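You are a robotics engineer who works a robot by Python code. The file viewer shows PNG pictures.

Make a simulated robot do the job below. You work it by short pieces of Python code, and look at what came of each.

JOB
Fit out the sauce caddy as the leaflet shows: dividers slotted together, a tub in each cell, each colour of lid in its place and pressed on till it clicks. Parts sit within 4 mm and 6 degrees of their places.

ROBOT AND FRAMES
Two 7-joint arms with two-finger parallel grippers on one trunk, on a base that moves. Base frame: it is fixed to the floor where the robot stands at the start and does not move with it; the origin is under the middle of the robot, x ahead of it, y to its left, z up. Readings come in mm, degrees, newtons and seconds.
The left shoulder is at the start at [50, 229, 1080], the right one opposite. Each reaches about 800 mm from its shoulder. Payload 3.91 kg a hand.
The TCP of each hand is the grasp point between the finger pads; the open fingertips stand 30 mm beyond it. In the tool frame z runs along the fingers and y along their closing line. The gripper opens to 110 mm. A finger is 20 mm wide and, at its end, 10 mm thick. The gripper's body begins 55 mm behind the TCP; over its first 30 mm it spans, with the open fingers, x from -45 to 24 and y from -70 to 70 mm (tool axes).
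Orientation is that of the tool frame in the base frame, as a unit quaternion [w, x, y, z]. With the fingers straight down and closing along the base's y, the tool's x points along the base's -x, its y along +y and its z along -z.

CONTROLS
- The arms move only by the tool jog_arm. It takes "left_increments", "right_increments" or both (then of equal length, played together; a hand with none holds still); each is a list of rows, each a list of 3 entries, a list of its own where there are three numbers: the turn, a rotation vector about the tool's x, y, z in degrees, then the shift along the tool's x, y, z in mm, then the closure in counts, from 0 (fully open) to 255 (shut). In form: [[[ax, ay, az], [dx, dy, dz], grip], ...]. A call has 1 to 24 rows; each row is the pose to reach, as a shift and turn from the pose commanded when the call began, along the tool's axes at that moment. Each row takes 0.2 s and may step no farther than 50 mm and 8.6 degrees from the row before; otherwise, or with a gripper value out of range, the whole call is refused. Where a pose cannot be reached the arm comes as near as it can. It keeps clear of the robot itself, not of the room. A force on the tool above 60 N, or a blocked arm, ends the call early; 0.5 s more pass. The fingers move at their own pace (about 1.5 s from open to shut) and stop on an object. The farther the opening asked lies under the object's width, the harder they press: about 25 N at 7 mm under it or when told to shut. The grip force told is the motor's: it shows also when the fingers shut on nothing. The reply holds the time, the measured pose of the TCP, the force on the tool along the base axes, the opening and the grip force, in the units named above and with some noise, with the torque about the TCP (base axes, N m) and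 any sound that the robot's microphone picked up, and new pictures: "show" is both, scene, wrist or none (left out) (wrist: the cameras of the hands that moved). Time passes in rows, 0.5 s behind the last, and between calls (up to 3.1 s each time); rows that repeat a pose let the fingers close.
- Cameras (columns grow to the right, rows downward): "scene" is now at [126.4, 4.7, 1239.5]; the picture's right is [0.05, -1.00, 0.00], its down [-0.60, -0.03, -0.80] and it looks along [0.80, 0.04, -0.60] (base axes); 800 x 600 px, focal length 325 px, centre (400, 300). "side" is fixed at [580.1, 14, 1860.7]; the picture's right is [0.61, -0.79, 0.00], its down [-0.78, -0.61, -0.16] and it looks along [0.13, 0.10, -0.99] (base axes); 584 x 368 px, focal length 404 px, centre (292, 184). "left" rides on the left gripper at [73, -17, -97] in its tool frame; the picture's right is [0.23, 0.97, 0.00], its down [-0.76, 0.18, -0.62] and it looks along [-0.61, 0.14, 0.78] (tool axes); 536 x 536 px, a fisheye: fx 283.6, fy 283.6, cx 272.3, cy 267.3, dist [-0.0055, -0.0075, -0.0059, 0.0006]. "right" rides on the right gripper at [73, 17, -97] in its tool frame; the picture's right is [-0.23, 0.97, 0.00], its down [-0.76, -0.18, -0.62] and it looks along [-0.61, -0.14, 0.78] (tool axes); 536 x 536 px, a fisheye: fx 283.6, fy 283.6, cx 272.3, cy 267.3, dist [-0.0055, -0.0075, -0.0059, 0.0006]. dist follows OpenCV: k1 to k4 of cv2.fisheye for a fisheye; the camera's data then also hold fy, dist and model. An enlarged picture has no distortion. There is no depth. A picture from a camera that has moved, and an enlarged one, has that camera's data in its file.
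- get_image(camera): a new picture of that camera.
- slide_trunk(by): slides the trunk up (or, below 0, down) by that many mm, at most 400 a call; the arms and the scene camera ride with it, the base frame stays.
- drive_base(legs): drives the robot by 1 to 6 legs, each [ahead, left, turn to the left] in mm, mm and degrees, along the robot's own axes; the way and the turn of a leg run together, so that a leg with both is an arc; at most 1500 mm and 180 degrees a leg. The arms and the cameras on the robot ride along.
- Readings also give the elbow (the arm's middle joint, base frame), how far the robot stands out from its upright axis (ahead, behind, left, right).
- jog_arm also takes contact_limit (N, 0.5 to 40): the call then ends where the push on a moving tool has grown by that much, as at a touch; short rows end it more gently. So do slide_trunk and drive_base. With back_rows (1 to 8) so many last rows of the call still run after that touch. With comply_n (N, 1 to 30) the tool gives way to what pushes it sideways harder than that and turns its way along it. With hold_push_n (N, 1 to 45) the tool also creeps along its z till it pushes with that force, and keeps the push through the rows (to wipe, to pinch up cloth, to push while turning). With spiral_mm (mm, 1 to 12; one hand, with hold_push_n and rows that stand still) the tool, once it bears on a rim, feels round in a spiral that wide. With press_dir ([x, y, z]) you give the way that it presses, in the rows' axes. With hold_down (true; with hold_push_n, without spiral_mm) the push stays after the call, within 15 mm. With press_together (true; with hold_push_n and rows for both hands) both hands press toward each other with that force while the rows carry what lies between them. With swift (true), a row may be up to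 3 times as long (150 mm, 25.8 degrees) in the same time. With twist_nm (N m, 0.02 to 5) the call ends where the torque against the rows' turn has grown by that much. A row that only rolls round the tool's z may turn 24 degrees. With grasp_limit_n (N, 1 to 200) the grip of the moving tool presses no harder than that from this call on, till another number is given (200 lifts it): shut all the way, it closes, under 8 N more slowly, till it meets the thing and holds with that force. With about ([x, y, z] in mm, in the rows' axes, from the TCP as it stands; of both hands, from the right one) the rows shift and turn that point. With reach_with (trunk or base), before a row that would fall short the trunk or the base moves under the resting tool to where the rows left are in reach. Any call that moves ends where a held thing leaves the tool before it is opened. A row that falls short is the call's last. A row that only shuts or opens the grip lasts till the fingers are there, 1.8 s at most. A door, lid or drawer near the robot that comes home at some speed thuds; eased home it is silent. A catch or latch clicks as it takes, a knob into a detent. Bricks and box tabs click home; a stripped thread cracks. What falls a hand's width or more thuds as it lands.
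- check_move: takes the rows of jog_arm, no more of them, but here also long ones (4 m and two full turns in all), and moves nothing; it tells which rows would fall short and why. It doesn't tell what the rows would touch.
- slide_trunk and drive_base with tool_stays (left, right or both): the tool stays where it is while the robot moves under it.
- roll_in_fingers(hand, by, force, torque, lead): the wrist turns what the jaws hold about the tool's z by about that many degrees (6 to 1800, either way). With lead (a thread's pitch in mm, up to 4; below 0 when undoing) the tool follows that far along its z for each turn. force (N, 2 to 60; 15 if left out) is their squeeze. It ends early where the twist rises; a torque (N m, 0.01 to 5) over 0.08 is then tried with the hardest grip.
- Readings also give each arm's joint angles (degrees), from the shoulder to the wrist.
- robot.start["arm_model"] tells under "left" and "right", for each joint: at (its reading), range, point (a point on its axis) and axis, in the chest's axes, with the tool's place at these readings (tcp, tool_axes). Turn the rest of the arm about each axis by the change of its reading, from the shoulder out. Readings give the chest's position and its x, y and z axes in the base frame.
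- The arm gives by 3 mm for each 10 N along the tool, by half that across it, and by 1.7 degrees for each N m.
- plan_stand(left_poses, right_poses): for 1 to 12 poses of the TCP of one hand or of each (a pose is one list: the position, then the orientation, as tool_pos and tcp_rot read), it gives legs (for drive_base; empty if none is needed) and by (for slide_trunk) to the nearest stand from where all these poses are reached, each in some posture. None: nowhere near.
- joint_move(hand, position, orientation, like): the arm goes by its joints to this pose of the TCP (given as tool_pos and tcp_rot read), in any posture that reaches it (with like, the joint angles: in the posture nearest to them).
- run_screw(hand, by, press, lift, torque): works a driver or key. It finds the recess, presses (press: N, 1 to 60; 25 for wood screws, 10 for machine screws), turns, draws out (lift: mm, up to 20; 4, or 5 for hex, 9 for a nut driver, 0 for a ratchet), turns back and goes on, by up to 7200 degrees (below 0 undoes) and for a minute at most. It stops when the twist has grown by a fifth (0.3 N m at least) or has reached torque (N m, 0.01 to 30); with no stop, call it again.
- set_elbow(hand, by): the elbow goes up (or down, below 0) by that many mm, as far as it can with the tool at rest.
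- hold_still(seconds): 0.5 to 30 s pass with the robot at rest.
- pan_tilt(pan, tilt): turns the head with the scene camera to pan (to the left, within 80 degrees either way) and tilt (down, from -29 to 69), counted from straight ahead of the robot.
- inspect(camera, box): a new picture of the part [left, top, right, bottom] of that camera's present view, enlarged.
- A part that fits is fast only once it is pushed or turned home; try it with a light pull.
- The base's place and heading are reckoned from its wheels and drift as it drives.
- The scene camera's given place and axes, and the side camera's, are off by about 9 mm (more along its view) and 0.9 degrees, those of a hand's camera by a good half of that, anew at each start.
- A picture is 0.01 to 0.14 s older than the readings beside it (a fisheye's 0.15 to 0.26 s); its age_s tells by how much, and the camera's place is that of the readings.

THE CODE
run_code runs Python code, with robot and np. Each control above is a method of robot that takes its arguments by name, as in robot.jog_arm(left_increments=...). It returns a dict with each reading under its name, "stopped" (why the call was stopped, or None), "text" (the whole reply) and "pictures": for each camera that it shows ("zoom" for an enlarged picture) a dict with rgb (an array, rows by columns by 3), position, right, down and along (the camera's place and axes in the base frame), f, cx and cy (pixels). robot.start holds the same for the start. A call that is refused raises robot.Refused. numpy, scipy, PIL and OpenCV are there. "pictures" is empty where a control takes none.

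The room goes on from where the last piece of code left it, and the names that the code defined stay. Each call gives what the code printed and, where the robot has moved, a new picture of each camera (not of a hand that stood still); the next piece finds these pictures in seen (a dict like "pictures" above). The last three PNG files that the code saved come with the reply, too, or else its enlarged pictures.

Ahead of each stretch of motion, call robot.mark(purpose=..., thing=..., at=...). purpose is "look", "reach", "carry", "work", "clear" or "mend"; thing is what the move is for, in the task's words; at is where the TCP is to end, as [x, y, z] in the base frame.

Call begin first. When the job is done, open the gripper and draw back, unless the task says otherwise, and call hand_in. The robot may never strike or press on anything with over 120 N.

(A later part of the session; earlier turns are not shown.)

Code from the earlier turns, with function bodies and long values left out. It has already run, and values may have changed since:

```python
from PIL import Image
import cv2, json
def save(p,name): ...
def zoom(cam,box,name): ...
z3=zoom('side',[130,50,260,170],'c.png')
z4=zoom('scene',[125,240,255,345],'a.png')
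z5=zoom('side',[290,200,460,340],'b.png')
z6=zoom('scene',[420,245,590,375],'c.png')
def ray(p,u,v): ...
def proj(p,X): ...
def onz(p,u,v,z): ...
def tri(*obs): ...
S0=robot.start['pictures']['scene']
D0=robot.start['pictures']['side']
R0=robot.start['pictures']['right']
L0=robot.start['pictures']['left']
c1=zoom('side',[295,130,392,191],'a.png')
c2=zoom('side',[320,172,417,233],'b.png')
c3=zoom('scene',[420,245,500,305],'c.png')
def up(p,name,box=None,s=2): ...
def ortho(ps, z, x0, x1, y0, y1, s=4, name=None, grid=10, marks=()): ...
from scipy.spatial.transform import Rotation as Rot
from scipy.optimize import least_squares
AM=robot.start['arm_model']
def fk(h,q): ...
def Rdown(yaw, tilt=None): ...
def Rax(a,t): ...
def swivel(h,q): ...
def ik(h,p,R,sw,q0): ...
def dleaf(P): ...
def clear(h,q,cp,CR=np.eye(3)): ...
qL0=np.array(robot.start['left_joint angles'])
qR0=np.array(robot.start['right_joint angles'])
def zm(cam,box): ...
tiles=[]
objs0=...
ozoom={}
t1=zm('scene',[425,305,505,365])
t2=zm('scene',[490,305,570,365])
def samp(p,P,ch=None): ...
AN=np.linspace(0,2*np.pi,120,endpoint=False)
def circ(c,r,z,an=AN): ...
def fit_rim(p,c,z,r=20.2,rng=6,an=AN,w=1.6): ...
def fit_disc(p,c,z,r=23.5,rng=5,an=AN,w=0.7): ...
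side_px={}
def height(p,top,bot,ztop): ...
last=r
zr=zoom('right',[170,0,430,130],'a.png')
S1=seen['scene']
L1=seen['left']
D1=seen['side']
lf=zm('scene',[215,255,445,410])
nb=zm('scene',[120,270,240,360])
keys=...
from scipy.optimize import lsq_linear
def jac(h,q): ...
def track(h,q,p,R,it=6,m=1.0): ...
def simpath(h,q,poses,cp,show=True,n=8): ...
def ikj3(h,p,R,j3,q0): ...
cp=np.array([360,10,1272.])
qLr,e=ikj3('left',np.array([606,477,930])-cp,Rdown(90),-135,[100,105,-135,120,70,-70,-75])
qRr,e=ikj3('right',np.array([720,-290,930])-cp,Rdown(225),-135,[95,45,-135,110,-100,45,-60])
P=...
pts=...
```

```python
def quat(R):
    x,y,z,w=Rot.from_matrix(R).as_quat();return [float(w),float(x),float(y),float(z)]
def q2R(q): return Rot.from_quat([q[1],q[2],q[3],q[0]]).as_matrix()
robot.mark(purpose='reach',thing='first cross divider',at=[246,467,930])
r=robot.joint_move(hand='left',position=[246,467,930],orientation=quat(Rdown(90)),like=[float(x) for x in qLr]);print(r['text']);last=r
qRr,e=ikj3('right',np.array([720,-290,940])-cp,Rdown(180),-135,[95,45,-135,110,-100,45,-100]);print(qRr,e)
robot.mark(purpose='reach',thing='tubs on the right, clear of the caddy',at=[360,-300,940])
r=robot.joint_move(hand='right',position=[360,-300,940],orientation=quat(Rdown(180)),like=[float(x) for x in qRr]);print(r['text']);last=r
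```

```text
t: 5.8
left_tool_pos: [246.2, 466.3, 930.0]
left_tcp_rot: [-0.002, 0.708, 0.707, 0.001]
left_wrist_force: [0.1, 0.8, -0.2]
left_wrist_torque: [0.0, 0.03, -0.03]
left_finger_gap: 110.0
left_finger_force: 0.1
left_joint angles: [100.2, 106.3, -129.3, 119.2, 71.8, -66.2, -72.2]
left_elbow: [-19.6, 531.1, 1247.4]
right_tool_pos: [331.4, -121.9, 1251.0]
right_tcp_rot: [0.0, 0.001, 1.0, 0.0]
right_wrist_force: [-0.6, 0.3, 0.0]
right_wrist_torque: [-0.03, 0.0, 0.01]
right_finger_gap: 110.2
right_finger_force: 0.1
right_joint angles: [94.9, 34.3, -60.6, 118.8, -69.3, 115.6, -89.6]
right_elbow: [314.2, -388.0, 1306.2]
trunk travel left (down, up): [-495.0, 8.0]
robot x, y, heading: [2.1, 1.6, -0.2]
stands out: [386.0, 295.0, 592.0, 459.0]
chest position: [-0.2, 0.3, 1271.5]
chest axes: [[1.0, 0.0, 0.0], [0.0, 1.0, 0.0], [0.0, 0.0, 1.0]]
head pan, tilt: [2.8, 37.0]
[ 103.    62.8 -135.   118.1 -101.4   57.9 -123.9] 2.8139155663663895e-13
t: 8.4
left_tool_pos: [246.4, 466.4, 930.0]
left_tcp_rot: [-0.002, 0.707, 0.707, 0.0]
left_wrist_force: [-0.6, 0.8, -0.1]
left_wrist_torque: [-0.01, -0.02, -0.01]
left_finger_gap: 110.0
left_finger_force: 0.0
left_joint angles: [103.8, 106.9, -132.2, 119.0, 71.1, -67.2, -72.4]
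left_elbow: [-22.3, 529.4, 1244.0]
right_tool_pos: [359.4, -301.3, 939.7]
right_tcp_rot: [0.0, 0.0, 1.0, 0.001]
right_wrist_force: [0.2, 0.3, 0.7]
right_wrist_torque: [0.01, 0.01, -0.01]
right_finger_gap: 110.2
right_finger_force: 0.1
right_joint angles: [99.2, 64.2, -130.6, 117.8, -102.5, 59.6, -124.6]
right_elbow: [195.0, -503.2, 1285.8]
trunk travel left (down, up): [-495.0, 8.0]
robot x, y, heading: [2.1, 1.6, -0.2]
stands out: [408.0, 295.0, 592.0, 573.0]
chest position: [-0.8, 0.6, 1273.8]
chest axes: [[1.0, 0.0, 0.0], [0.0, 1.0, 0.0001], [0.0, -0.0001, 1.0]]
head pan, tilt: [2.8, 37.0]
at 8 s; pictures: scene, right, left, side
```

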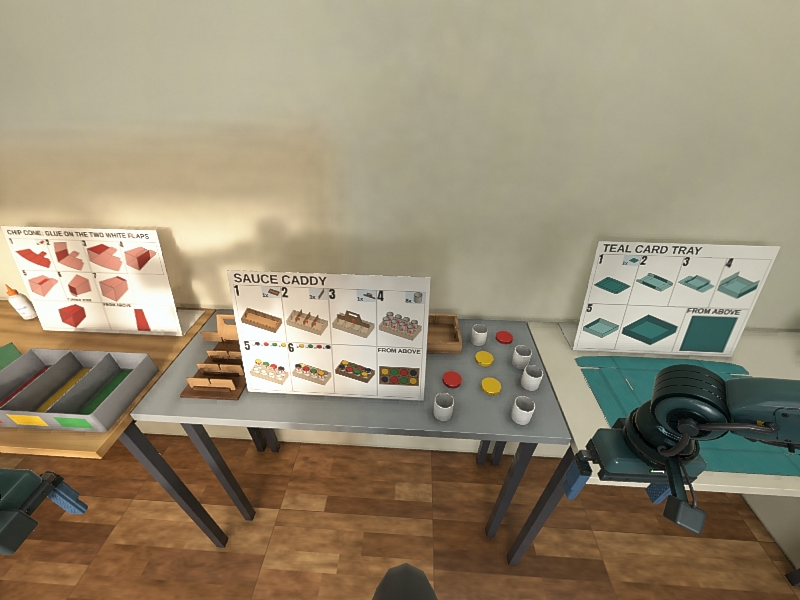

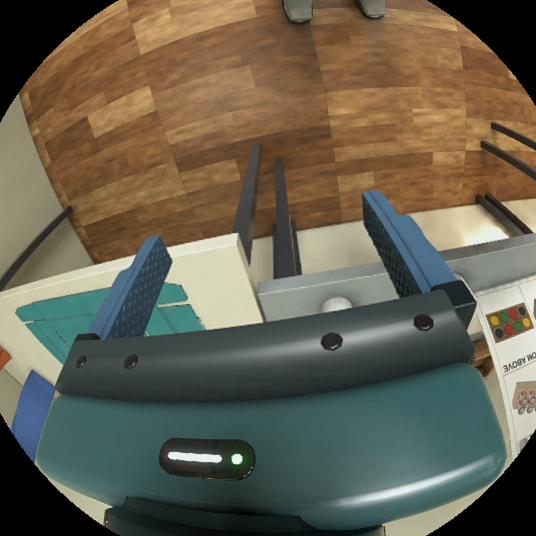

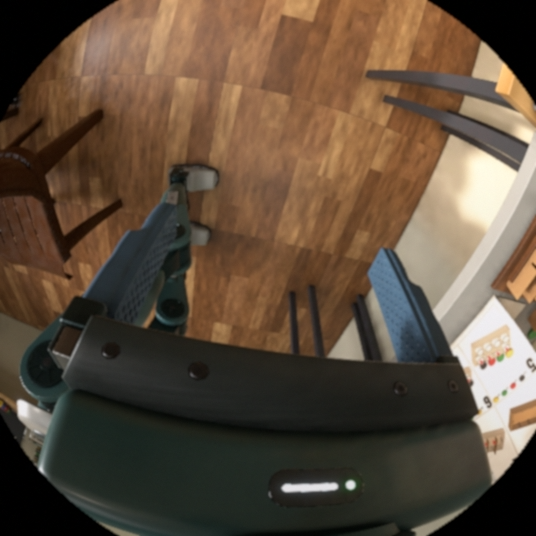

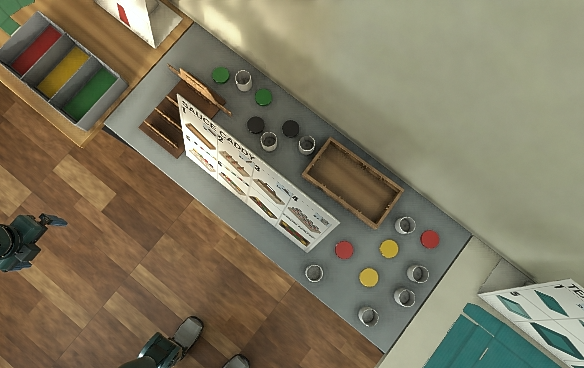

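```python
S2=seen['scene']
robot.mark(purpose='reach',thing='first cross divider',at=[606,477,930])
r=robot.drive_base(legs=[[360,10,0]]);print(r['text']);last=r
```

```text
t: 11.1
left_tool_pos: [601.4, 477.2, 929.0]
left_tcp_rot: [-0.002, 0.708, 0.706, 0.0]
left_wrist_force: [-0.1, 0.6, 0.0]
left_wrist_torque: [0.02, 0.01, -0.01]
left_finger_gap: 110.0
left_finger_force: 0.0
left_joint angles: [103.8, 106.9, -132.3, 119.0, 71.1, -67.2, -72.4]
left_elbow: [334.1, 541.7, 1242.7]
right_tool_pos: [711.4, -290.5, 939.9]
right_tcp_rot: [-0.001, 0.002, 1.0, 0.0]
right_wrist_force: [0.3, 0.7, 0.3]
right_wrist_torque: [0.01, 0.05, -0.01]
right_finger_gap: 110.2
right_finger_force: 0.1
right_joint angles: [99.2, 64.2, -130.5, 117.9, -102.5, 59.8, -124.3]
right_elbow: [549.5, -490.4, 1286.5]
trunk travel left (down, up): [-494.0, 9.0]
robot x, y, heading: [349.3, 9.8, -0.3]
stands out: [408.0, 295.0, 592.0, 573.0]
chest position: [352.6, 11.0, 1274.2]
chest axes: [[1.0, -0.0034, -0.0002], [0.0034, 1.0, 0.0], [0.0002, 0.0, 1.0]]
head pan, tilt: [2.8, 37.0]
at 11 s; pictures: scene, right, left, side
```

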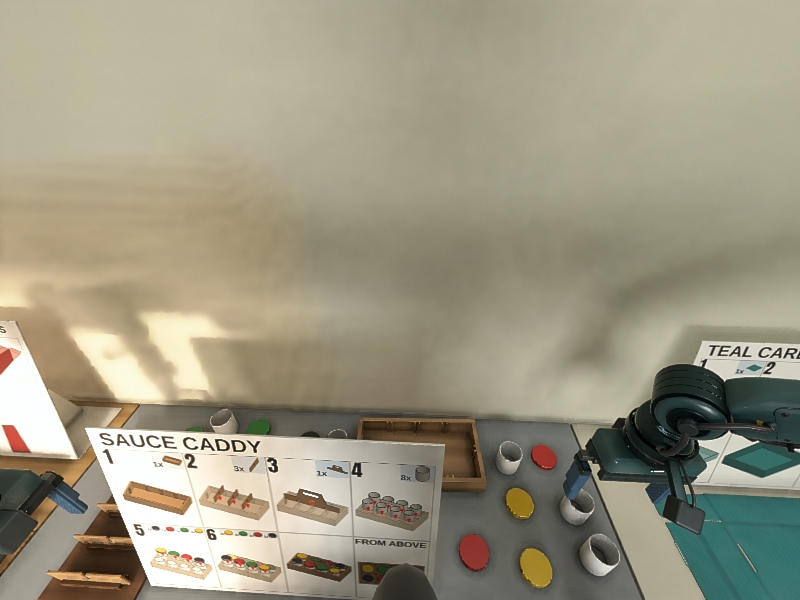

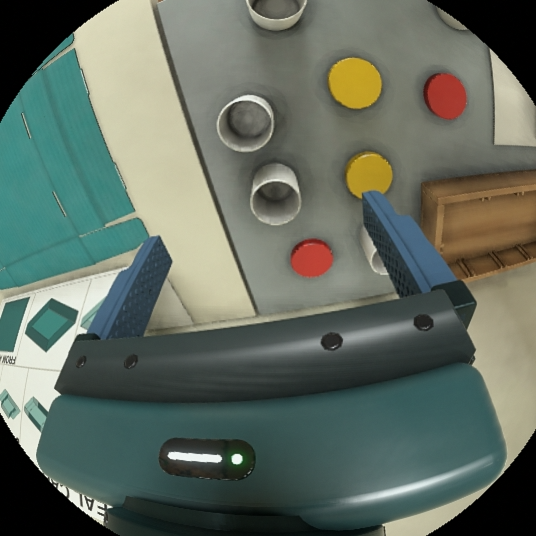

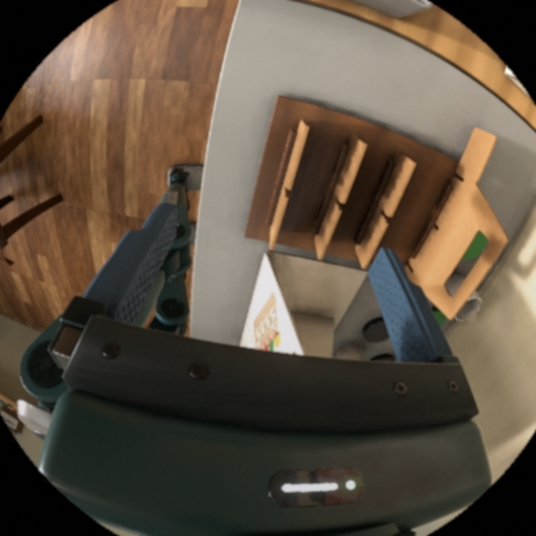

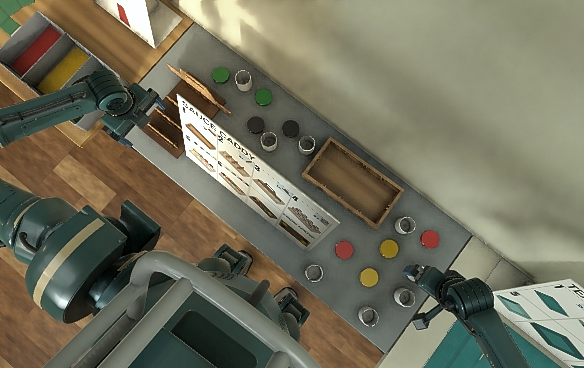

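```python
S3=seen['scene'];R3=seen['right'];L3=seen['left'];D3=seen['side'];st3=last
def info(p): return {a:(np.round(b,3).tolist() if hasattr(b,'shape') else b) for a,b in p.items() if a not in('rgb','_f')}
la=zm('left',[240,90,430,280]);save(la,'a.png');print(info(la))
lb=zm('left',[105,185,205,285]);lc=zm('left',[345,230,445,330]);print(info(lb),info(lc))
Image.fromarray(np.hstack([lb['rgb'],lc['rgb']])).save('b.png')
ra=zm('right',[105,215,205,315]);rb=zm('right',[340,170,440,270]);print(info(ra),info(rb))
Image.fromarray(np.hstack([ra['rgb'],rb['rgb']])).save('c.png')
print(info(L3),info(R3))
```

```text
{'position': [582.9, 549.1, 1027.9], 'right': [0.974, 0.225, -0.001], 'down': [0.178, -0.765, 0.619], 'along': [0.138, -0.604, -0.785], 'f': 600.7, 'cx': 82.8, 'cy': 505.6, 'age_s': 0.207}
{'position': [582.9, 549.1, 1027.9], 'right': [0.974, 0.225, -0.001], 'down': [0.178, -0.765, 0.619], 'along': [0.138, -0.604, -0.785], 'f': 1179.2, 'cx': 821.7, 'cy': 427.8, 'age_s': 0.207} {'position': [582.9, 549.1, 1027.9], 'right': [0.974, 0.225, -0.001], 'down': [0.178, -0.765, 0.619], 'along': [0.138, -0.604, -0.785], 'f': 1184.1, 'cx': -311.0, 'cy': 204.3, 'age_s': 0.207}
{'position': [639.3, -272.4, 1036.8], 'right': [0.231, 0.973, -0.0], 'down': [0.762, -0.181, 0.622], 'along': [0.605, -0.144, -0.783], 'f': 1219.2, 'cx': 830.8, 'cy': 279.4, 'age_s': 0.182} {'position': [639.3, -272.4, 1036.8], 'right': [0.231, 0.973, -0.0], 'down': [0.762, -0.181, 0.622], 'along': [0.605, -0.144, -0.783], 'f': 1149.7, 'cx': -280.0, 'cy': 498.3, 'age_s': 0.182}
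{'position': [582.9, 549.1, 1027.9], 'right': [0.974, 0.225, -0.001], 'down': [0.178, -0.765, 0.619], 'along': [0.138, -0.604, -0.785], 'f': 283.6, 'cx': 272.3, 'cy': 267.3, 'fy': 283.6, 'dist': [-0.006, -0.008, -0.006, 0.001], 'model': 'fisheye', 'age_s': 0.207} {'position': [639.3, -272.4, 1036.8], 'right': [0.231, 0.973, -0.0], 'down': [0.762, -0.181, 0.622], 'along': [0.605, -0.144, -0.783], 'f': 283.6, 'cx': 272.3, 'cy': 267.3, 'fy': 283.6, 'dist': [-0.006, -0.008, -0.006, 0.001], 'model': 'fisheye', 'age_s': 0.182}
at 11 s; pictures: a.png, b.png, c.png
```

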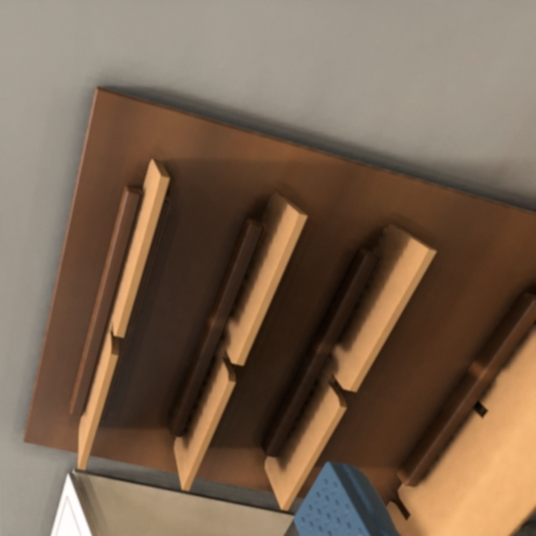

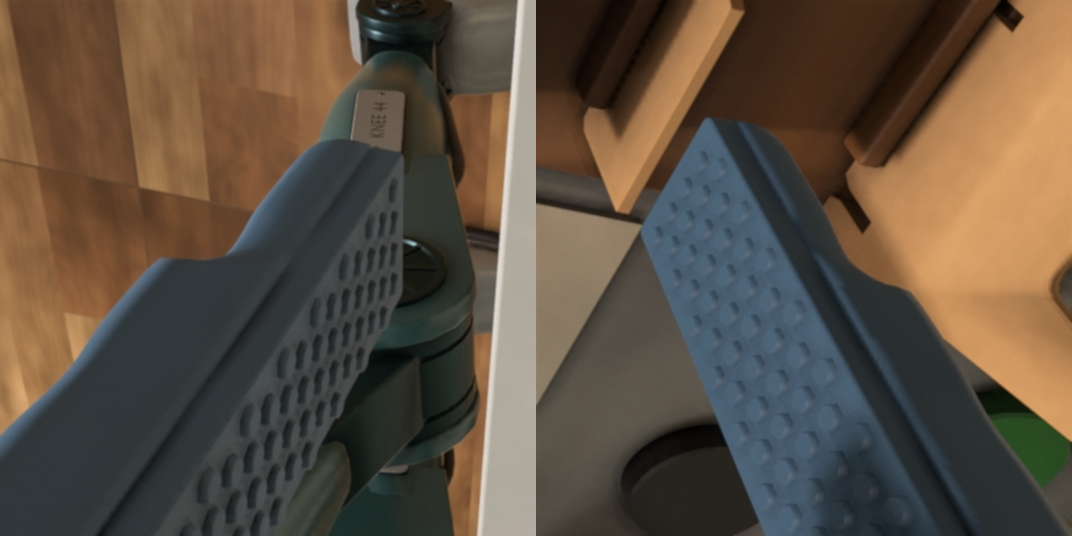

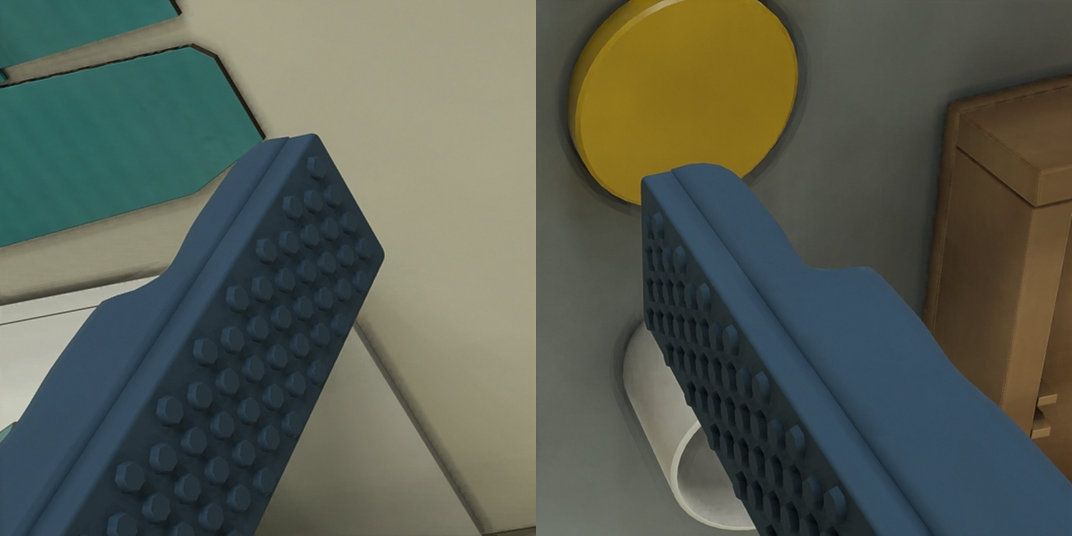

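```python
np.set_printoptions(suppress=True,precision=2,linewidth=170)
def toolpose(st,h): return np.array(st[h+'_tool_pos'],float),q2R(st[h+'_tcp_rot'])
def camR(p): return np.stack([p['right'],p['down'],p['along']],1)
for h,lst in (('left',[(robot.start,L0),(st3,L3)]),('right',[(robot.start,R0),(st3,R3)])):
    for st,p in lst:
        t,R=toolpose(st,h);print(h,R.T@(p['position']-t),(R.T@camR(p)).T.ravel().round(3).tolist(),st[h+'_tool_pos'],st[h+'_tcp_rot'])
for h,ps in (('left',(lb,lc)),('right',(ra,rb))):
    t,R=toolpose(st3,h)
    for p,y in zip(ps,(-55,55)):
        print(h,y,proj(p,[t+R@np.array([x,y,30]) for x in (10,-10)]))
# repeat pictures for the noise of the stated place
for i in range(4):
    r=robot.get_image(camera='left');print(r['pictures']['left']['position'],r.get('left_tool_pos'),list(r.keys())[:6])
ld=zm('left',[265,110,345,190]);le=zm('left',[240,190,320,270]);lf_=zm('left',[340,130,420,210]);lg=zm('left',[440,110,520,190])
Image.fromarray(np.vstack([np.hstack([ld['rgb'],lf_['rgb']]),np.hstack([le['rgb'],lg['rgb']])])).save('a.png')
rc=zm('right',[410,160,530,280]);save(rc,'b.png')
sa=zm('scene',[350,400,500,510]);save(sa,'c.png')
```

```text
left [ 74.23 -17.05 -99.43] [0.226, 0.974, 0.001, -0.762, 0.177, -0.623, -0.607, 0.14, 0.782] [522.5, 282.1, 1036.0] [0.0, -0.001, 1.0, 0.001]
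left [ 72.13 -18.98 -98.64] [0.228, 0.974, -0.001, -0.763, 0.178, -0.622, -0.605, 0.142, 0.783] [601.4, 477.2, 929.0] [-0.002, 0.708, 0.706, 0.0]
right [ 71.33  14.86 -97.8 ] [-0.227, 0.974, -0.001, -0.762, -0.178, -0.623, -0.606, -0.141, 0.782] [330.6, -120.2, 1055.5] [0.0, 0.001, 1.0, 0.0]
right [ 72.37  17.81 -96.76] [-0.227, 0.974, -0.0, -0.761, -0.178, -0.624, -0.607, -0.141, 0.782] [711.4, -290.5, 939.9] [-0.001, 0.002, 1.0, 0.0]
left -55 [[385.03  82.34]
 [384.42 234.88]]
left 55 [[148.44  49.62]
 [ 80.35 173.44]]
right -55 [[360.65 125.08]
 [431.25 253.27]]
right 55 [[159.4  164.79]
 [158.63 314.63]]
[ 582.9  549.1 1027.9] None ['stopped', 'text', 'taken', 'pictures']
[ 582.9  549.1 1027.9] None ['stopped', 'text', 'taken', 'pictures']
[ 582.9  549.1 1027.9] None ['stopped', 'text', 'taken', 'pictures']
[ 582.9  549.1 1027.9] None ['stopped', 'text', 'taken', 'pictures']
at 11 s; pictures: a.png, b.png, c.png
```

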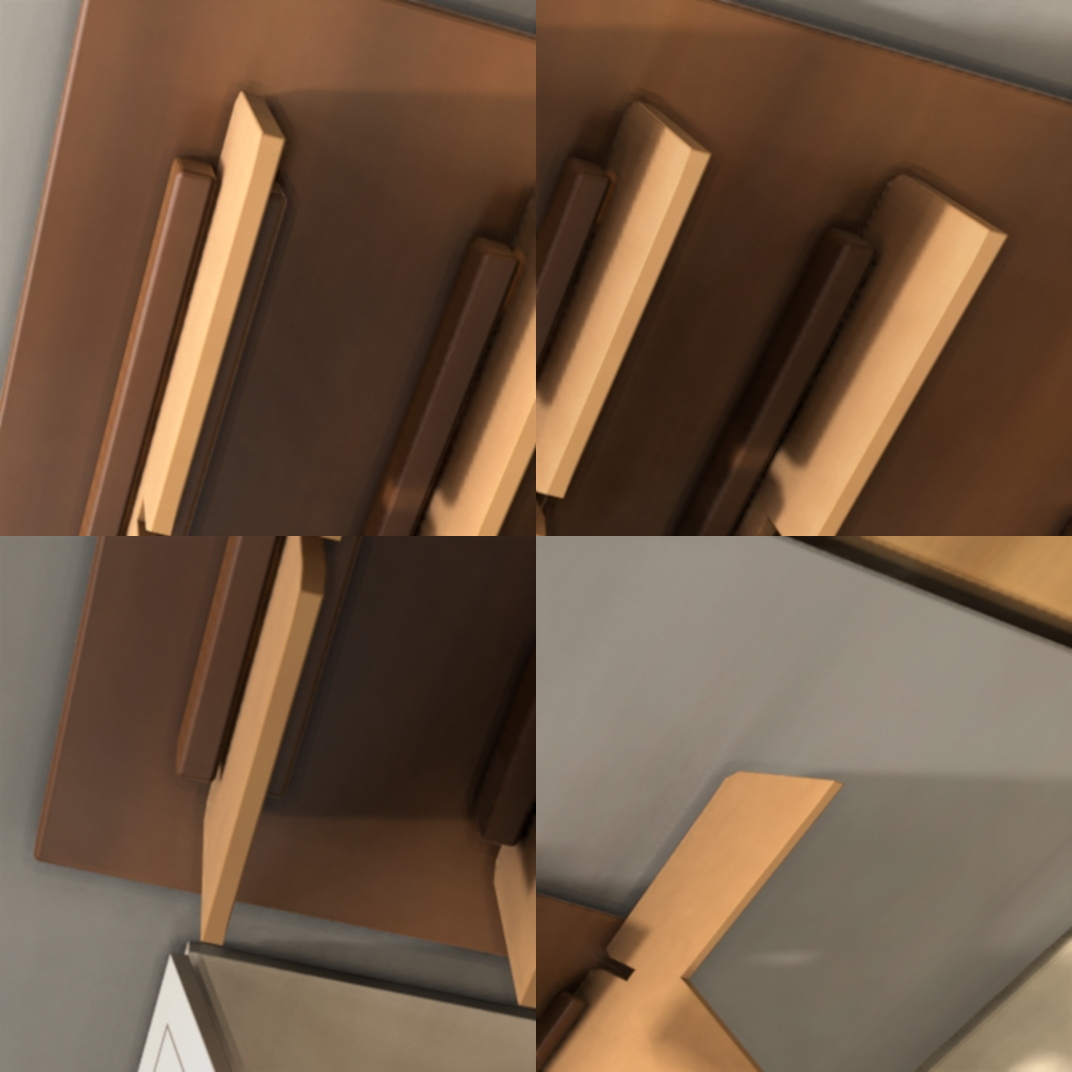

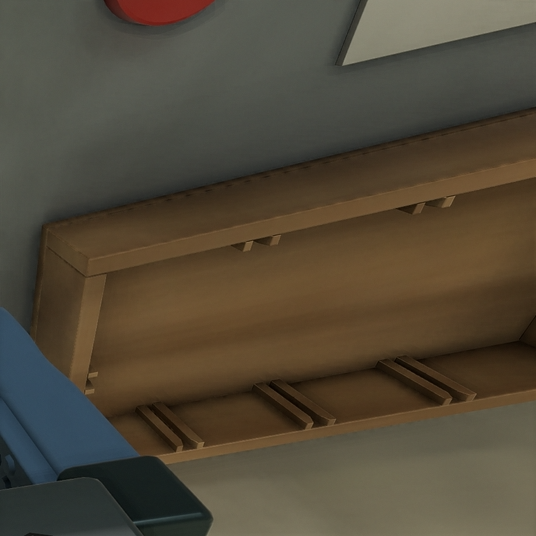

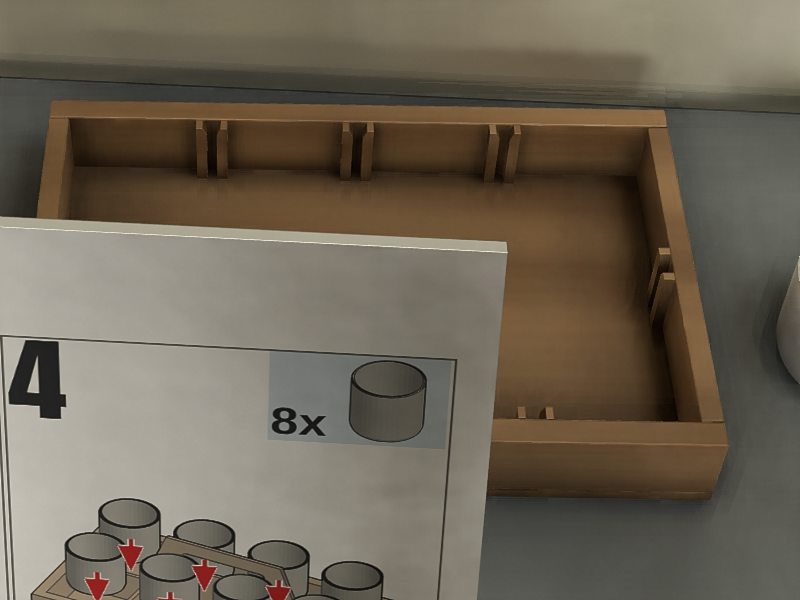

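```python
up(tiles[0],'a.png');up(tiles[1],'b.png')
sb=zm('scene',[35,490,165,590]);save(sb,'c.png')
```

```text
at 11 s; pictures: a.png, b.png, c.png
```

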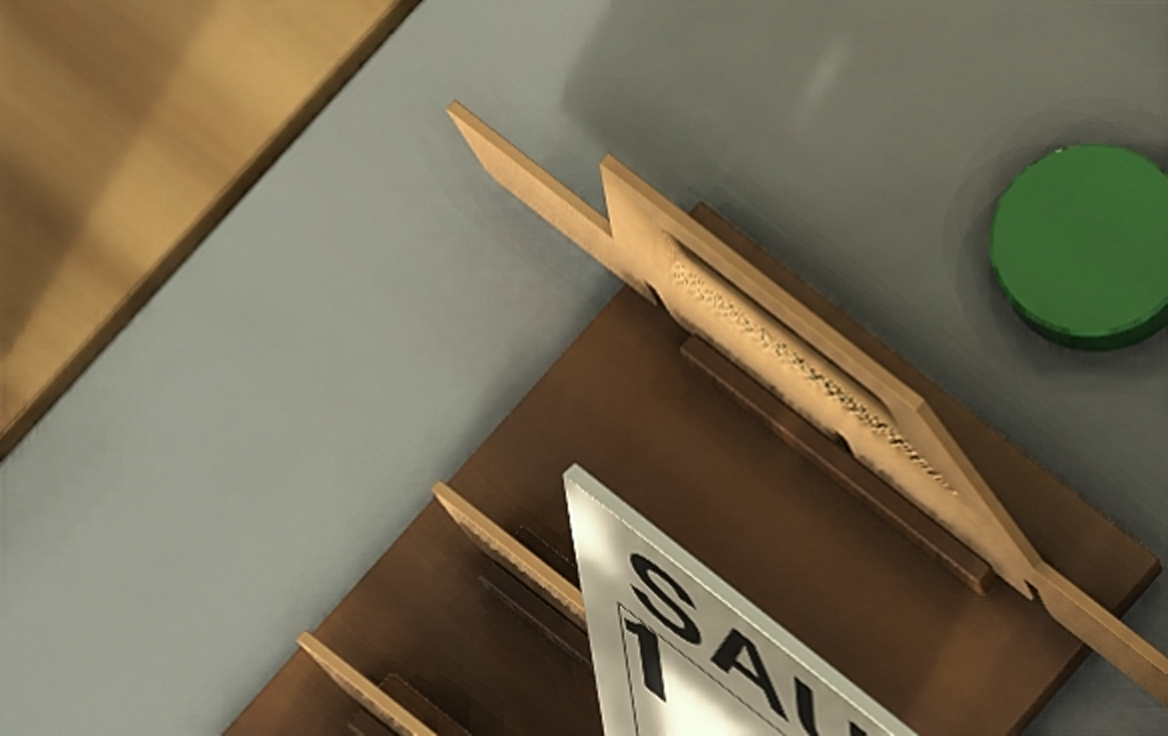

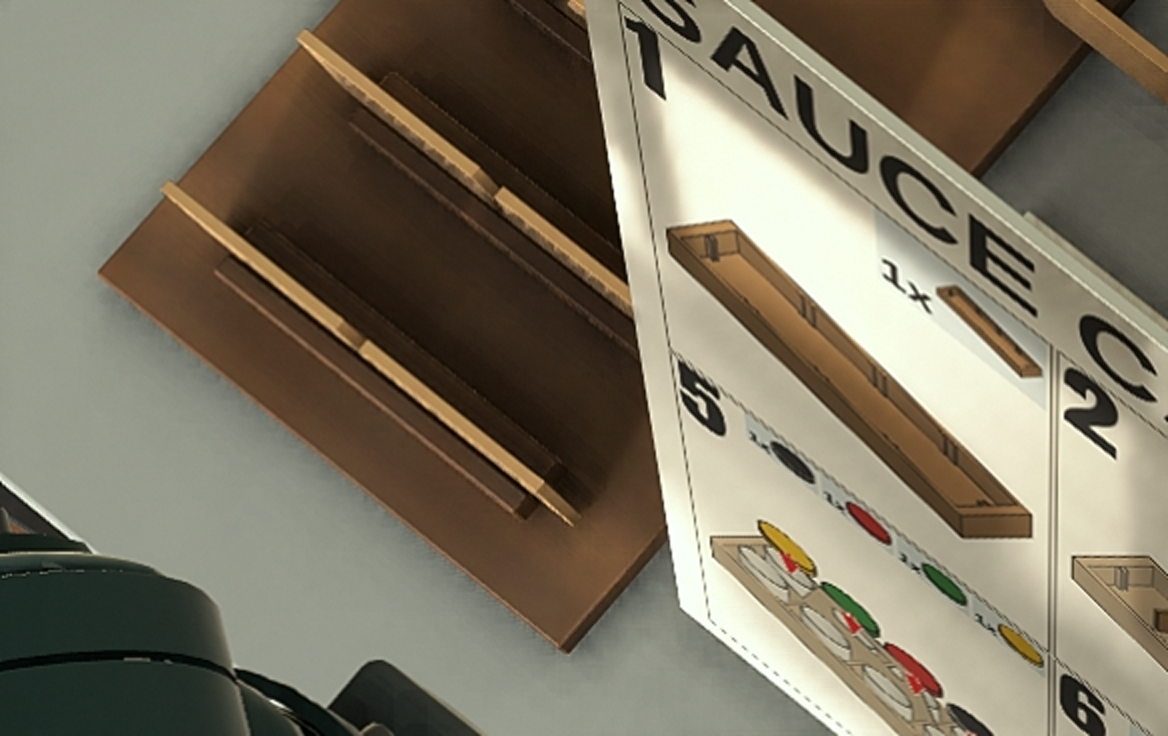

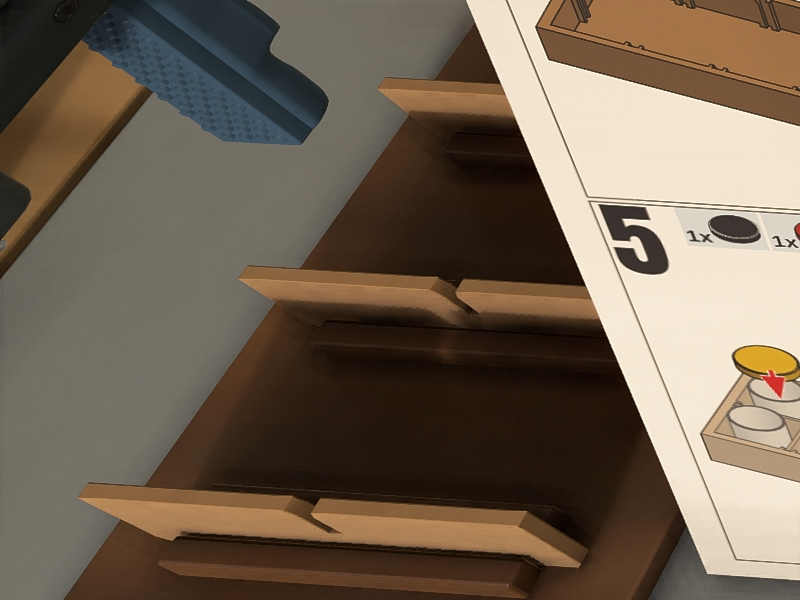

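```python
from scipy.sparse import lil_matrix
def nomR(h):
    s=1 if h=='left' else -1
    M=np.array([[0.227*s,0.974,0],[-0.762,0.178*s,-0.623],[-0.606,0.141*s,0.782]]).T
    U,_,V=np.linalg.svd(M);return U@V
NOM={'left':(np.array([73,-17,-97.]),nomR('left')),'right':(np.array([73,17,-97.]),nomR('right'))}
def orth(M):
    U,_,V=np.linalg.svd(M);return U@V
def camdir(p,u,v):
    o,d=ray(p,u,v);d=np.linalg.solve(camR(p),d);return d/np.linalg.norm(d)
FR={}   # frames: name -> (kind, t, R, predrive)
def addframe(name,kind,t,R,pre=False): FR[name]=(kind,np.array(t,float),orth(R),pre)
addframe('side','side',D0['position'],camR(D0))
addframe('S0','scene',S0['position'],camR(S0),True)
addframe('S3','scene',S3['position'],camR(S3))
addframe('L3','left',*toolpose(st3,'left'));addframe('R3','right',*toolpose(st3,'right'))
OBS=[]
def ob(fr,p,name,u,v,sig=1.5):
    OBS.append((fr,name,camdir(p,u,v),max(sig/p['f'],0.0003)))
for nm,u,v in [('longTL',452,105),('hTL',606,160),('hTR',920,404),('d3TL',437,486),('d2TL',302,637),('leafTL',570,470)]: ob('side',tiles[0],nm,u/2,v/2,1)
for nm,u,v in [('d1TL',166,187),('d1TR',540,486),('rackFL',99,272),('rackFR',563,648)]: ob('side',tiles[1],nm,u/2,v/2,1)
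for k,(p,u,v) in pts.items() if isinstance(pts,dict) else []: pass
for k,(p,u,v) in {'BL':(c1,426/2,80/2),'FL':(c1,87/2,528/2),'BR':(c2,1020/2,217/2),'FR':(c2,692/2,682/2),'inBL':(c1,432/2,127/2),'inFL':(c1,140/2,521/2),'inBR':(c2,971/2,226/2),'inFR':(c2,681/2,634/2),'leafTR':(c2,240/2,613/2)}.items(): ob('side',p,k,u,v,1)
for nm,u,v in [('d1TL',84,491),('d1TR',523,520),('d2TL',244,273),('d3TL',381,84)]: ob('S3',sb,nm,u,v,2)
ob('S3',sb,('L3',10,55,30),224,141,3);ob('S3',sb,('L3',-10,55,30),302,144,3)
for nm,u,v in [('BL',52,100),('BR',665,110),('FR',728,445),('inBL',69,118),('inBR',648,127),('inFR',702,422),('leafTR',507,247)]: ob('S3',sa,nm,u,v,1.5)
for nm,u,v in [('rackFL',123,536),('rackFR',513,555),('d1TL',165,419),('d1TR',473,430),('d2TL',249,342),('d3TL',323,274),('longTL',294,177),('hTL',392,44)]: ob('S0',z4,nm,u,v,1.5)
for nm,u,v in [('BR',448,113),('FR',521,376),('inBR',422,127),('inFR',484,357)]: ob('S0',c3,nm,u,v,2)
ob('L3',ld,'d1TL',275.5,137.5);ob('L3',lf_,'d2TL',166,151.5);ob('L3',lf_,'d3TL',463,233.5);ob('L3',le,'d1TR',211.5,406);ob('L3',le,'rackFR',39,322,3);ob('L3',lg,'longTL',302.5,246);ob('L3',la,'rackFL',98,89)
for p,nm,u,v in [(lb,(10,-55,30),404,152),(lb,(-10,-55,30),404,296),(lc,(10,55,30),172,116),(lc,(-10,55,30),105,227)]: ob('L3',p,('L3',)+nm,u,v,2.5)
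for p,nm,u,v in [(ra,(10,-55,30),316,132),(ra,(-10,-55,30),386,255),(rb,(10,55,30),105,178),(rb,(-10,55,30),108,328)]: ob('R3',p,('R3',)+nm,u,v,2.5)
for nm,u,v in [('FR',88,259),('inFR',106,274)]: ob('R3',rc,nm,u,v,1.5)
PT={};CAL={k:np.zeros(6) for k in('side','scene','left','right')};FN={};DR=np.zeros(3);PADS=np.zeros(3);LV={}
def rv(a): return Rot.from_rotvec(np.radians(a)).as_matrix()
def framepose(name,CAL_=None,FN_=None,DR_=None):
    kind,t,R,pre=FR[name];FN_=FN if FN_ is None else FN_;DR_=DR if DR_ is None else DR_
    n=FN_.get(name,np.zeros(6));t=t+n[:3];R=rv(n[3:])@R
    if pre: Z=rv([0,0,DR_[2]]);t=Z@(t-[700,0,0])+[700+DR_[0],DR_[1],0];R=Z@R
    return t,R
def mount(kind,t,R,CAL_=None):
    c=(CAL if CAL_ is None else CAL_)[kind]
    if kind in NOM: t=t+R@NOM[kind][0];R=R@NOM[kind][1]
    return t+R@c[:3],R@rv(c[3:])
def fix(p,kind,tp=None):
    # picture with calibrated camera pose; tp = tool pose for hand cameras or a frame name
    if isinstance(tp,str): t,R=framepose(tp)
    elif kind in NOM: t,R=tp
    else: t,R=np.array(p['position'],float),orth(camR(p))
    t,R=mount(kind,t,R);q=dict(p);q.update(position=t,right=R[:,0],down=R[:,1],along=R[:,2]);return q
def level(nm):
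    if nm in('BL','FL','BR','FR','inBL','inFL','inBR','inFR') or nm.startswith('rib'): return 'cad'
    if nm[0]=='t' and len(nm)==2: return 'tub'
    if nm[0] in 'rykg' and len(nm)==2: return 'lid'
    if nm[0]=='d' or nm.startswith('longT'): return 'div'
    if nm.startswith('rack'): return 'rack'
    if nm[:2]=='hT': return 'handle'
def BA(verbose=True):
    global DR,PADS
    names=sorted({o[1] for o in OBS if isinstance(o[1],str)});frs=[f for f in FR if f!='side'];lv=sorted({level(n) for n in names}-{None})
    z0={'cad':820,'tub':828,'lid':790,'div':825,'rack':790,'handle':888}
    for n in names:
        if n not in PT:
            A=np.zeros((3,3));b=np.zeros(3)
            for o in OBS:
                if o[1]==n:
                    t,R=mount(FR[o[0]][0],*framepose(o[0]));d=R@o[2];M=np.eye(3)-np.outer(d,d);A+=M;b+=M@t
            if level(n): A[2,2]+=1;b[2]+=LV.get(level(n),z0[level(n)])
            PT[n]=np.linalg.solve(A,b)
    ks=list(CAL)
    x0=np.concatenate([CAL[k] for k in ks]+[FN.get(f,np.zeros(6)) for f in frs]+[DR,PADS]+[[LV.get(l,z0[l]) for l in lv]]+[PT[n] for n in names])
    def un(x):
        i=0;C={};F={};P={}
        for k in ks: C[k]=x[i:i+6];i+=6
        for f in frs: F[f]=x[i:i+6];i+=6
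        D=x[i:i+3];Pd=x[i+3:i+6];i+=6;L=dict(zip(lv,x[i:i+len(lv)]));i+=len(lv)
        for n in names: P[n]=x[i:i+3];i+=3
        return C,F,D,Pd,L,P
    def res(x,parts=False):
        C,F,D,Pd,L,P=un(x);fp={f:framepose(f,C,F,D) for f in FR};cp_={f:mount(FR[f][0],*fp[f],C) for f in FR};r=[]
        for fr,n,d,s in OBS:
            if isinstance(n,str): X=P[n]
            else: t,R=fp[n[0]];X=t+R@np.array([n[1]+np.sign(n[1])*Pd[0],n[2]+np.sign(n[2])*Pd[1],n[3]+Pd[2]])
            t,R=cp_[fr];e=R.T@(X-t);e=e/np.linalg.norm(e)-d;r.append(e/s)
        if parts: return r
        r=list(np.concatenate(r))
        for k in ks: r+=list(C[k]/np.array({'side':[12]*3+[1.]*3,'scene':[7]*3+[.7]*3}.get(k,[4]*3+[.4]*3)))
        for f in frs: r+=list(F[f]/np.array(([.5]*3+[.08]*3) if FR[f][0] in NOM else ([1.]*3+[.08]*3)))
        r+=list(D/np.array([8,8,.6]))+list(Pd/np.array([.5,.5,.3]))
        r+=[(P[n][2]-L[level(n)])/0.15 for n in names if level(n)]
        return np.array(r)
    s=least_squares(res,x0,loss='soft_l1',f_scale=2,x_scale='jac',max_nfev=30)
    C,F,DR,PADS,L,P=un(s.x);CAL.update(C);FN.update(F);LV.update(L);PT.update(P)
    if verbose:
        print('cost',s.cost,'n',len(OBS));[print(k,CAL[k]) for k in CAL];print('drift',DR,'pads',PADS,{k:round(v,1) for k,v in LV.items()})
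        for o,e in zip(OBS,res(s.x,True)):
            if np.linalg.norm(e)>2.5: print('  big',o[0],o[1],np.linalg.norm(e).round(1))
BA()
for n in PT: print(n,PT[n])
```

```text
cost 9292.328834052758 n 61
side [ 1.24 -5.99 -1.96 -0.41  0.31 -0.02]
scene [ 3.41  2.96 10.2   0.41  0.38  0.2 ]
left [-3.48 -6.22 -4.2  -0.09 -0.44  0.05]
right [ 5.58  1.04 -4.64  0.34  0.57 -0.42]
drift [-4.7   6.29  0.17] pads [-0.02  1.37 -0.32] {'cad': np.float64(819.5), 'div': np.float64(825.3), 'handle': np.float64(888.8), 'rack': np.float64(790.9)}
  big side leafTL 4558.8
BL [881.51 109.83 819.54]
BR [ 886.01 -130.24  819.53]
FL [755.54 107.48 819.54]
FR [ 760.94 -132.79  819.53]
d1TL [610.02 527.69 825.35]
d1TR [608.64 418.21 825.33]
d2TL [654.8  527.13 825.33]
d3TL [699.74 526.48 825.33]
hTL [769.81 514.25 888.82]
hTR [769.   426.9  888.82]
inBL [873.81 102.27 819.54]
inBR [ 878.02 -122.76  819.54]
inFL [763.87  99.3  819.54]
inFR [ 768.09 -125.09  819.56]
leafTL [-398453.82 1171936.08 4116214.98]
leafTR [ 681.88  -31.88 1076.55]
longTL [770.32 582.45 825.31]
rackFL [586.16 542.95 790.96]
rackFR [584.34 403.53 790.87]
at 11 s; pictures: none, as the robot has not moved
```

```python
OBS[:]=[o for o in OBS if o[1]!='leafTL'];PT.pop('leafTL')
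def fit_rim(p,c,z,r=20.2,rng=5,an=AN,w=1.5,fitr=True):
    def sc(x,y,rr):
        v=(2*samp(p,circ((x,y),rr,z,an))-samp(p,circ((x,y),rr+w,z,an))-samp(p,circ((x,y),rr-w,z,an))).mean(1)
        return (np.sign(v)*np.sqrt(np.abs(v))).mean()
    return _srch(sc,c,r,rng,fitr)
def _srch(sc,c,r,rng,fitr):
    best=np.array([c[0],c[1],r])
    for step,n in ((0.7,int(rng/0.7)),(0.25,3),(0.08,3)):
        g=[(sc(best[0]+i*step,best[1]+j*step,best[2]),best[0]+i*step,best[1]+j*step) for i in range(-n,n+1) for j in range(-n,n+1)]
        s,best[0],best[1]=max(g)
        if step<.5 and fitr: s,best[2]=max((sc(best[0],best[1],best[2]+i*step),best[2]+i*step) for i in range(-3,4))
    return best,s
def fit_disc(p,c,z,r=23.5,rng=5,an=AN,w=0.5,fitr=False):
    def sc(x,y,rr): return np.sqrt(np.linalg.norm(samp(p,circ((x,y),rr+w,z,an))-samp(p,circ((x,y),rr-w,z,an)),axis=1)).mean()
    return _srch(sc,c,r,rng,fitr)
def zoomat(cam,full,X,half,minbox=None):
    # full: calibrated full picture; enlarge round the point X by +-half mm
    P=np.array(X)+half*np.array([[a,b,c] for a in(-1,1) for b in(-1,1) for c in(-.3,.3)]);uv=proj(full,P);lo=uv.min(0);hi=uv.max(0);c=(lo+hi)/2
    H,W=full['rgb'].shape[:2];w=max((hi-lo)[0],(hi-lo)[1]*W/H,W/6.);h=w*H/W
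    return zm(cam,[max(c[0]-w/2,0),max(c[1]-h/2,0),min(c[0]+w/2,W),min(c[1]+h/2,H)])
def obX(fr,pf,name,X,sig):
    d=camR(pf).T@(np.array(X)-pf['position']);dist=np.linalg.norm(d);OBS.append((fr,name,d/dist,sig/dist))
def circfit(pf,k,c,z,rng=5):
    if k[0]=='t': b,s=fit_rim(pf,c,z,rng=rng)
    else:
        a0=np.arctan2(c[1]-pf['position'][1],c[0]-pf['position'][0]);b,s=fit_disc(pf,c,z,an=a0+np.linspace(-1.6,1.6,80),rng=rng)
    return b,s
def panel(pf,b,z,label,s=3,half=35):
    im=ortho(pf,z,b[0]-half,b[0]+half,b[1]-half,b[1]+half,s,grid=0);n=int(half*s)
    for a in np.linspace(0,2*np.pi,36,endpoint=False): cv2.circle(im,(int(round(n-0.5+s*b[2]*np.cos(a))),int(round(n-0.5+s*b[2]*np.sin(a)))),1,(255,0,255),-1)
    cv2.putText(im,label,(4,14),0,0.45,(0,255,255),1);return im
def sheet(ims,name,n=6):
    ims=list(ims);
    while len(ims)%n: ims.append(np.zeros_like(ims[0]))
    Image.fromarray(np.vstack([np.hstack(ims[i:i+n]) for i in range(0,len(ims),n)])).save(name)
ims=[];C0={};ZZ={'t':826.5,'l':788.5}
for k in objs0:
    z=ZZ['t' if k[0]=='t' else 'l'];pf=fix(ozoom[k],'side','side');c=onz(fix(D0,'side','side'),*side_px[k],z)
    b,s=circfit(pf,k,c,z,2);C0[k]=np.array([b[0],b[1],z]);obX('side',pf,k,C0[k],0.3);PT[k]=C0[k].copy();print(k,b,round(s,1))
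for fr,cam,full,ks in (('S3','scene',S3,['tC','tE','r1','r2','y1','y2','tH']),('R3','right',R3,['tC','tD','r1','r2','y1'])):
    for k in ks:
        z=C0[k][2];pf=fix(zoomat(cam,fix(full,cam,fr),C0[k],32),cam,fr);b,s=circfit(pf,k,C0[k],z,7)
        print(fr,k,b,b[:2]-C0[k][:2],round(s,1));ims.append(panel(pf,b,z,fr+k));obX(fr,pf,k,[b[0],b[1],z],0.3)
for k,p in (('tA',t1),('r1',t1),('tB',t2),('tC',z6)):
    z=C0[k][2];pf=fix(p,'scene','S0');b,s=circfit(pf,k,C0[k],z,7);print('S0',k,b,b[:2]-C0[k][:2],round(s,1));ims.append(panel(pf,b,z,'S0'+k));obX('S0',pf,k,[b[0],b[1],z],0.4)
sheet(ims,'a.png')
```

```text
tA [571.95 -72.65  20.2 ] 13.1
tB [ 571.08 -246.16   20.2 ] 12.5
tC [ 665.04 -291.93   20.2 ] 13.0
tD [ 733.41 -284.64   20.2 ] 13.1
tE [ 814.45 -187.23   20.2 ] 12.9
tF [827.3  146.82  20.2 ] 14.1
tG [772.86 233.    20.28] 13.5
tH [865.19 394.98  20.2 ] 13.4
r1 [ 667.14 -101.82   23.5 ] 7.1
r2 [ 829.22 -264.55   23.5 ] 7.0
y1 [ 650.66 -194.64   23.5 ] 9.4
y2 [ 742.58 -193.13   23.5 ] 9.3
k1 [842.05 213.04  23.5 ] 5.6
k2 [791.16 295.57  23.5 ] 5.6
g1 [865.94 328.1   23.5 ] 4.8
g2 [843.79 463.05  23.5 ] 4.9
S3 tC [ 665.41 -292.46   20.12] [ 0.37 -0.53] 10.9
S3 tE [ 814.82 -187.4    20.12] [ 0.37 -0.17] 11.1
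S3 r1 [ 667.84 -101.9    23.5 ] [ 0.7  -0.08] 7.7
S3 r2 [ 829.3 -264.3   23.5] [0.08 0.25] 7.5
S3 y1 [ 651.28 -195.17   23.5 ] [ 0.62 -0.53] 10.0
S3 y2 [ 743.11 -193.38   23.5 ] [ 0.53 -0.25] 9.4
S3 tH [865.56 395.39  20.2 ] [0.37 0.41] 12.4
R3 tC [ 667.23 -293.58   20.37] [ 2.19 -1.65] 12.3
R3 tD [ 736.21 -285.59   20.36] [ 2.8  -0.95] 10.5
R3 r1 [ 667.14 -101.37   23.5 ] [0.   0.45] 7.5
R3 r2 [ 832.8 -264.1   23.5] [3.58 0.45] 8.2
R3 y1 [ 651.89 -195.76   23.5 ] [ 1.23 -1.12] 9.9
S0 tA [575.28 -72.9   20.2 ] [ 3.33 -0.25] 12.3
S0 r1 [ 669.16 -101.65   23.5 ] [2.02 0.17] 8.2
S0 tB [ 573.55 -247.19   20.2 ] [ 2.47 -1.03] 12.2
S0 tC [ 666.97 -292.71   20.2 ] [ 1.93 -0.78] 10.6
at 11 s; pictures: a.png
```

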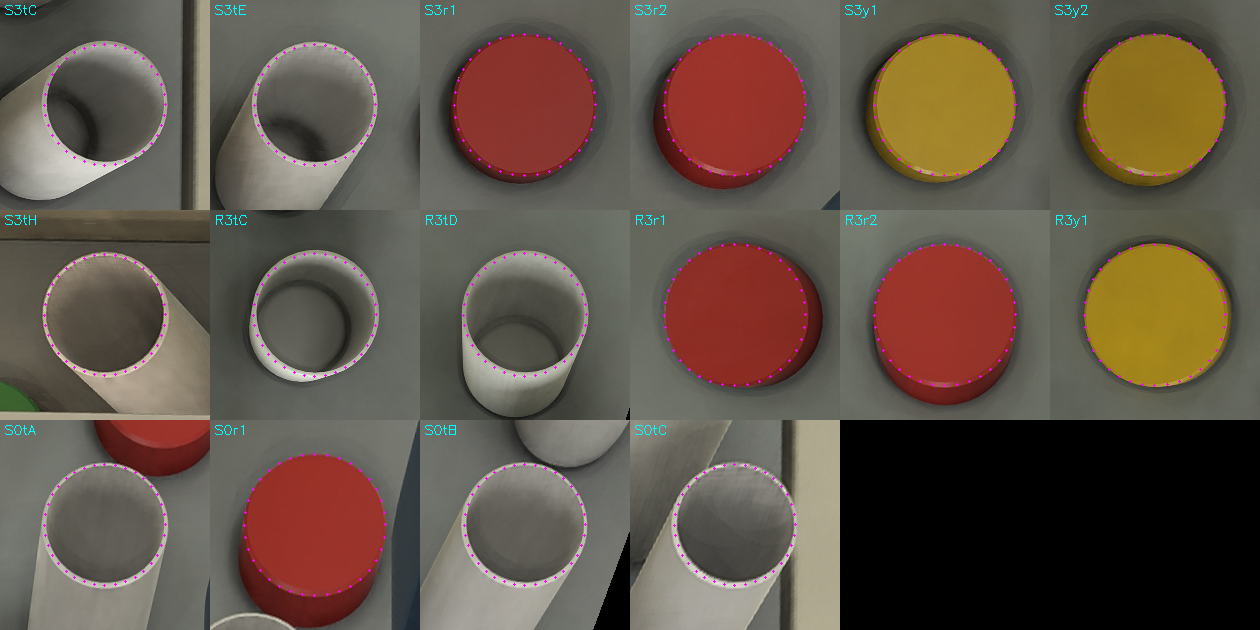

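```python
BA()
for n in PT: print(n,PT[n])
print({k:v for k,v in FN.items()})
```

```text
cost 18.840502925737088 n 92
side [-7.26 -0.95 -1.16 -0.1   0.89 -0.36]
scene [ 2.92  8.53 10.21  0.83  0.42 -0.09]
left [-4.09 -6.35 -1.54  0.07 -0.2  -0.09]
right [ 6.89  0.14 -2.02  0.17  0.06 -0.24]
drift [-2.62  5.05  0.23] pads [-0.19  0.57 -0.02] {'cad': np.float64(817.3), 'div': np.float64(820.5), 'handle': np.float64(884.5), 'rack': np.float64(785.5), 'lid': np.float64(787.2), 'tub': np.float64(825.7)}
BL [884.5  109.72 817.28]
BR [ 890.54 -131.4   817.28]
FL [757.86 106.67 817.28]
FR [ 764.38 -134.26  817.25]
d1TL [610.14 526.69 820.53]
d1TR [609.23 417.12 820.55]
d2TL [655.08 526.39 820.53]
d3TL [700.18 526.02 820.55]
hTL [769.76 514.64 884.51]
hTR [769.33 427.42 884.51]
inBL [876.78 102.09 817.28]
inBR [ 882.42 -123.89  817.29]
inFL [766.26  98.52 817.28]
inFR [ 771.56 -126.52  817.28]
leafTR [ 681.78  -31.94 1075.34]
longTL [770.73 582.65 820.52]
rackFL [586.38 541.82 785.53]
rackFR [585.19 402.25 785.47]
tA [574.66 -74.33 825.67]
tB [ 574.47 -248.13  825.66]
tC [ 668.71 -293.84  825.66]
tD [ 737.36 -286.44  825.66]
tE [ 818.26 -188.5   825.66]
tF [829.3  146.35 825.66]
tG [774.23 232.18 825.66]
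tH [865.83 394.61 825.66]
r1 [ 670.45 -103.31  787.17]
r2 [ 834.02 -266.23  787.18]
y1 [ 654.41 -196.65  787.18]
y2 [ 746.61 -194.85  787.18]
k1 [844.26 212.56 787.18]
k2 [792.74 294.73 787.18]
g1 [867.6  327.78 787.18]
g2 [844.59 462.4  787.18]
{'S0': array([-0.04,  0.08, -0.2 ,  0.01,  0.01,  0.01]), 'S3': array([ 0.09, -0.13, -0.02, -0.01, -0.02, -0.01]), 'L3': array([-0.07, -0.03,  0.  , -0.  ,  0.01,  0.01]), 'R3': array([ 0.06,  0.04,  0.05,  0.01,  0.  , -0.03])}
at 11 s; pictures: none, as the robot has not moved
```

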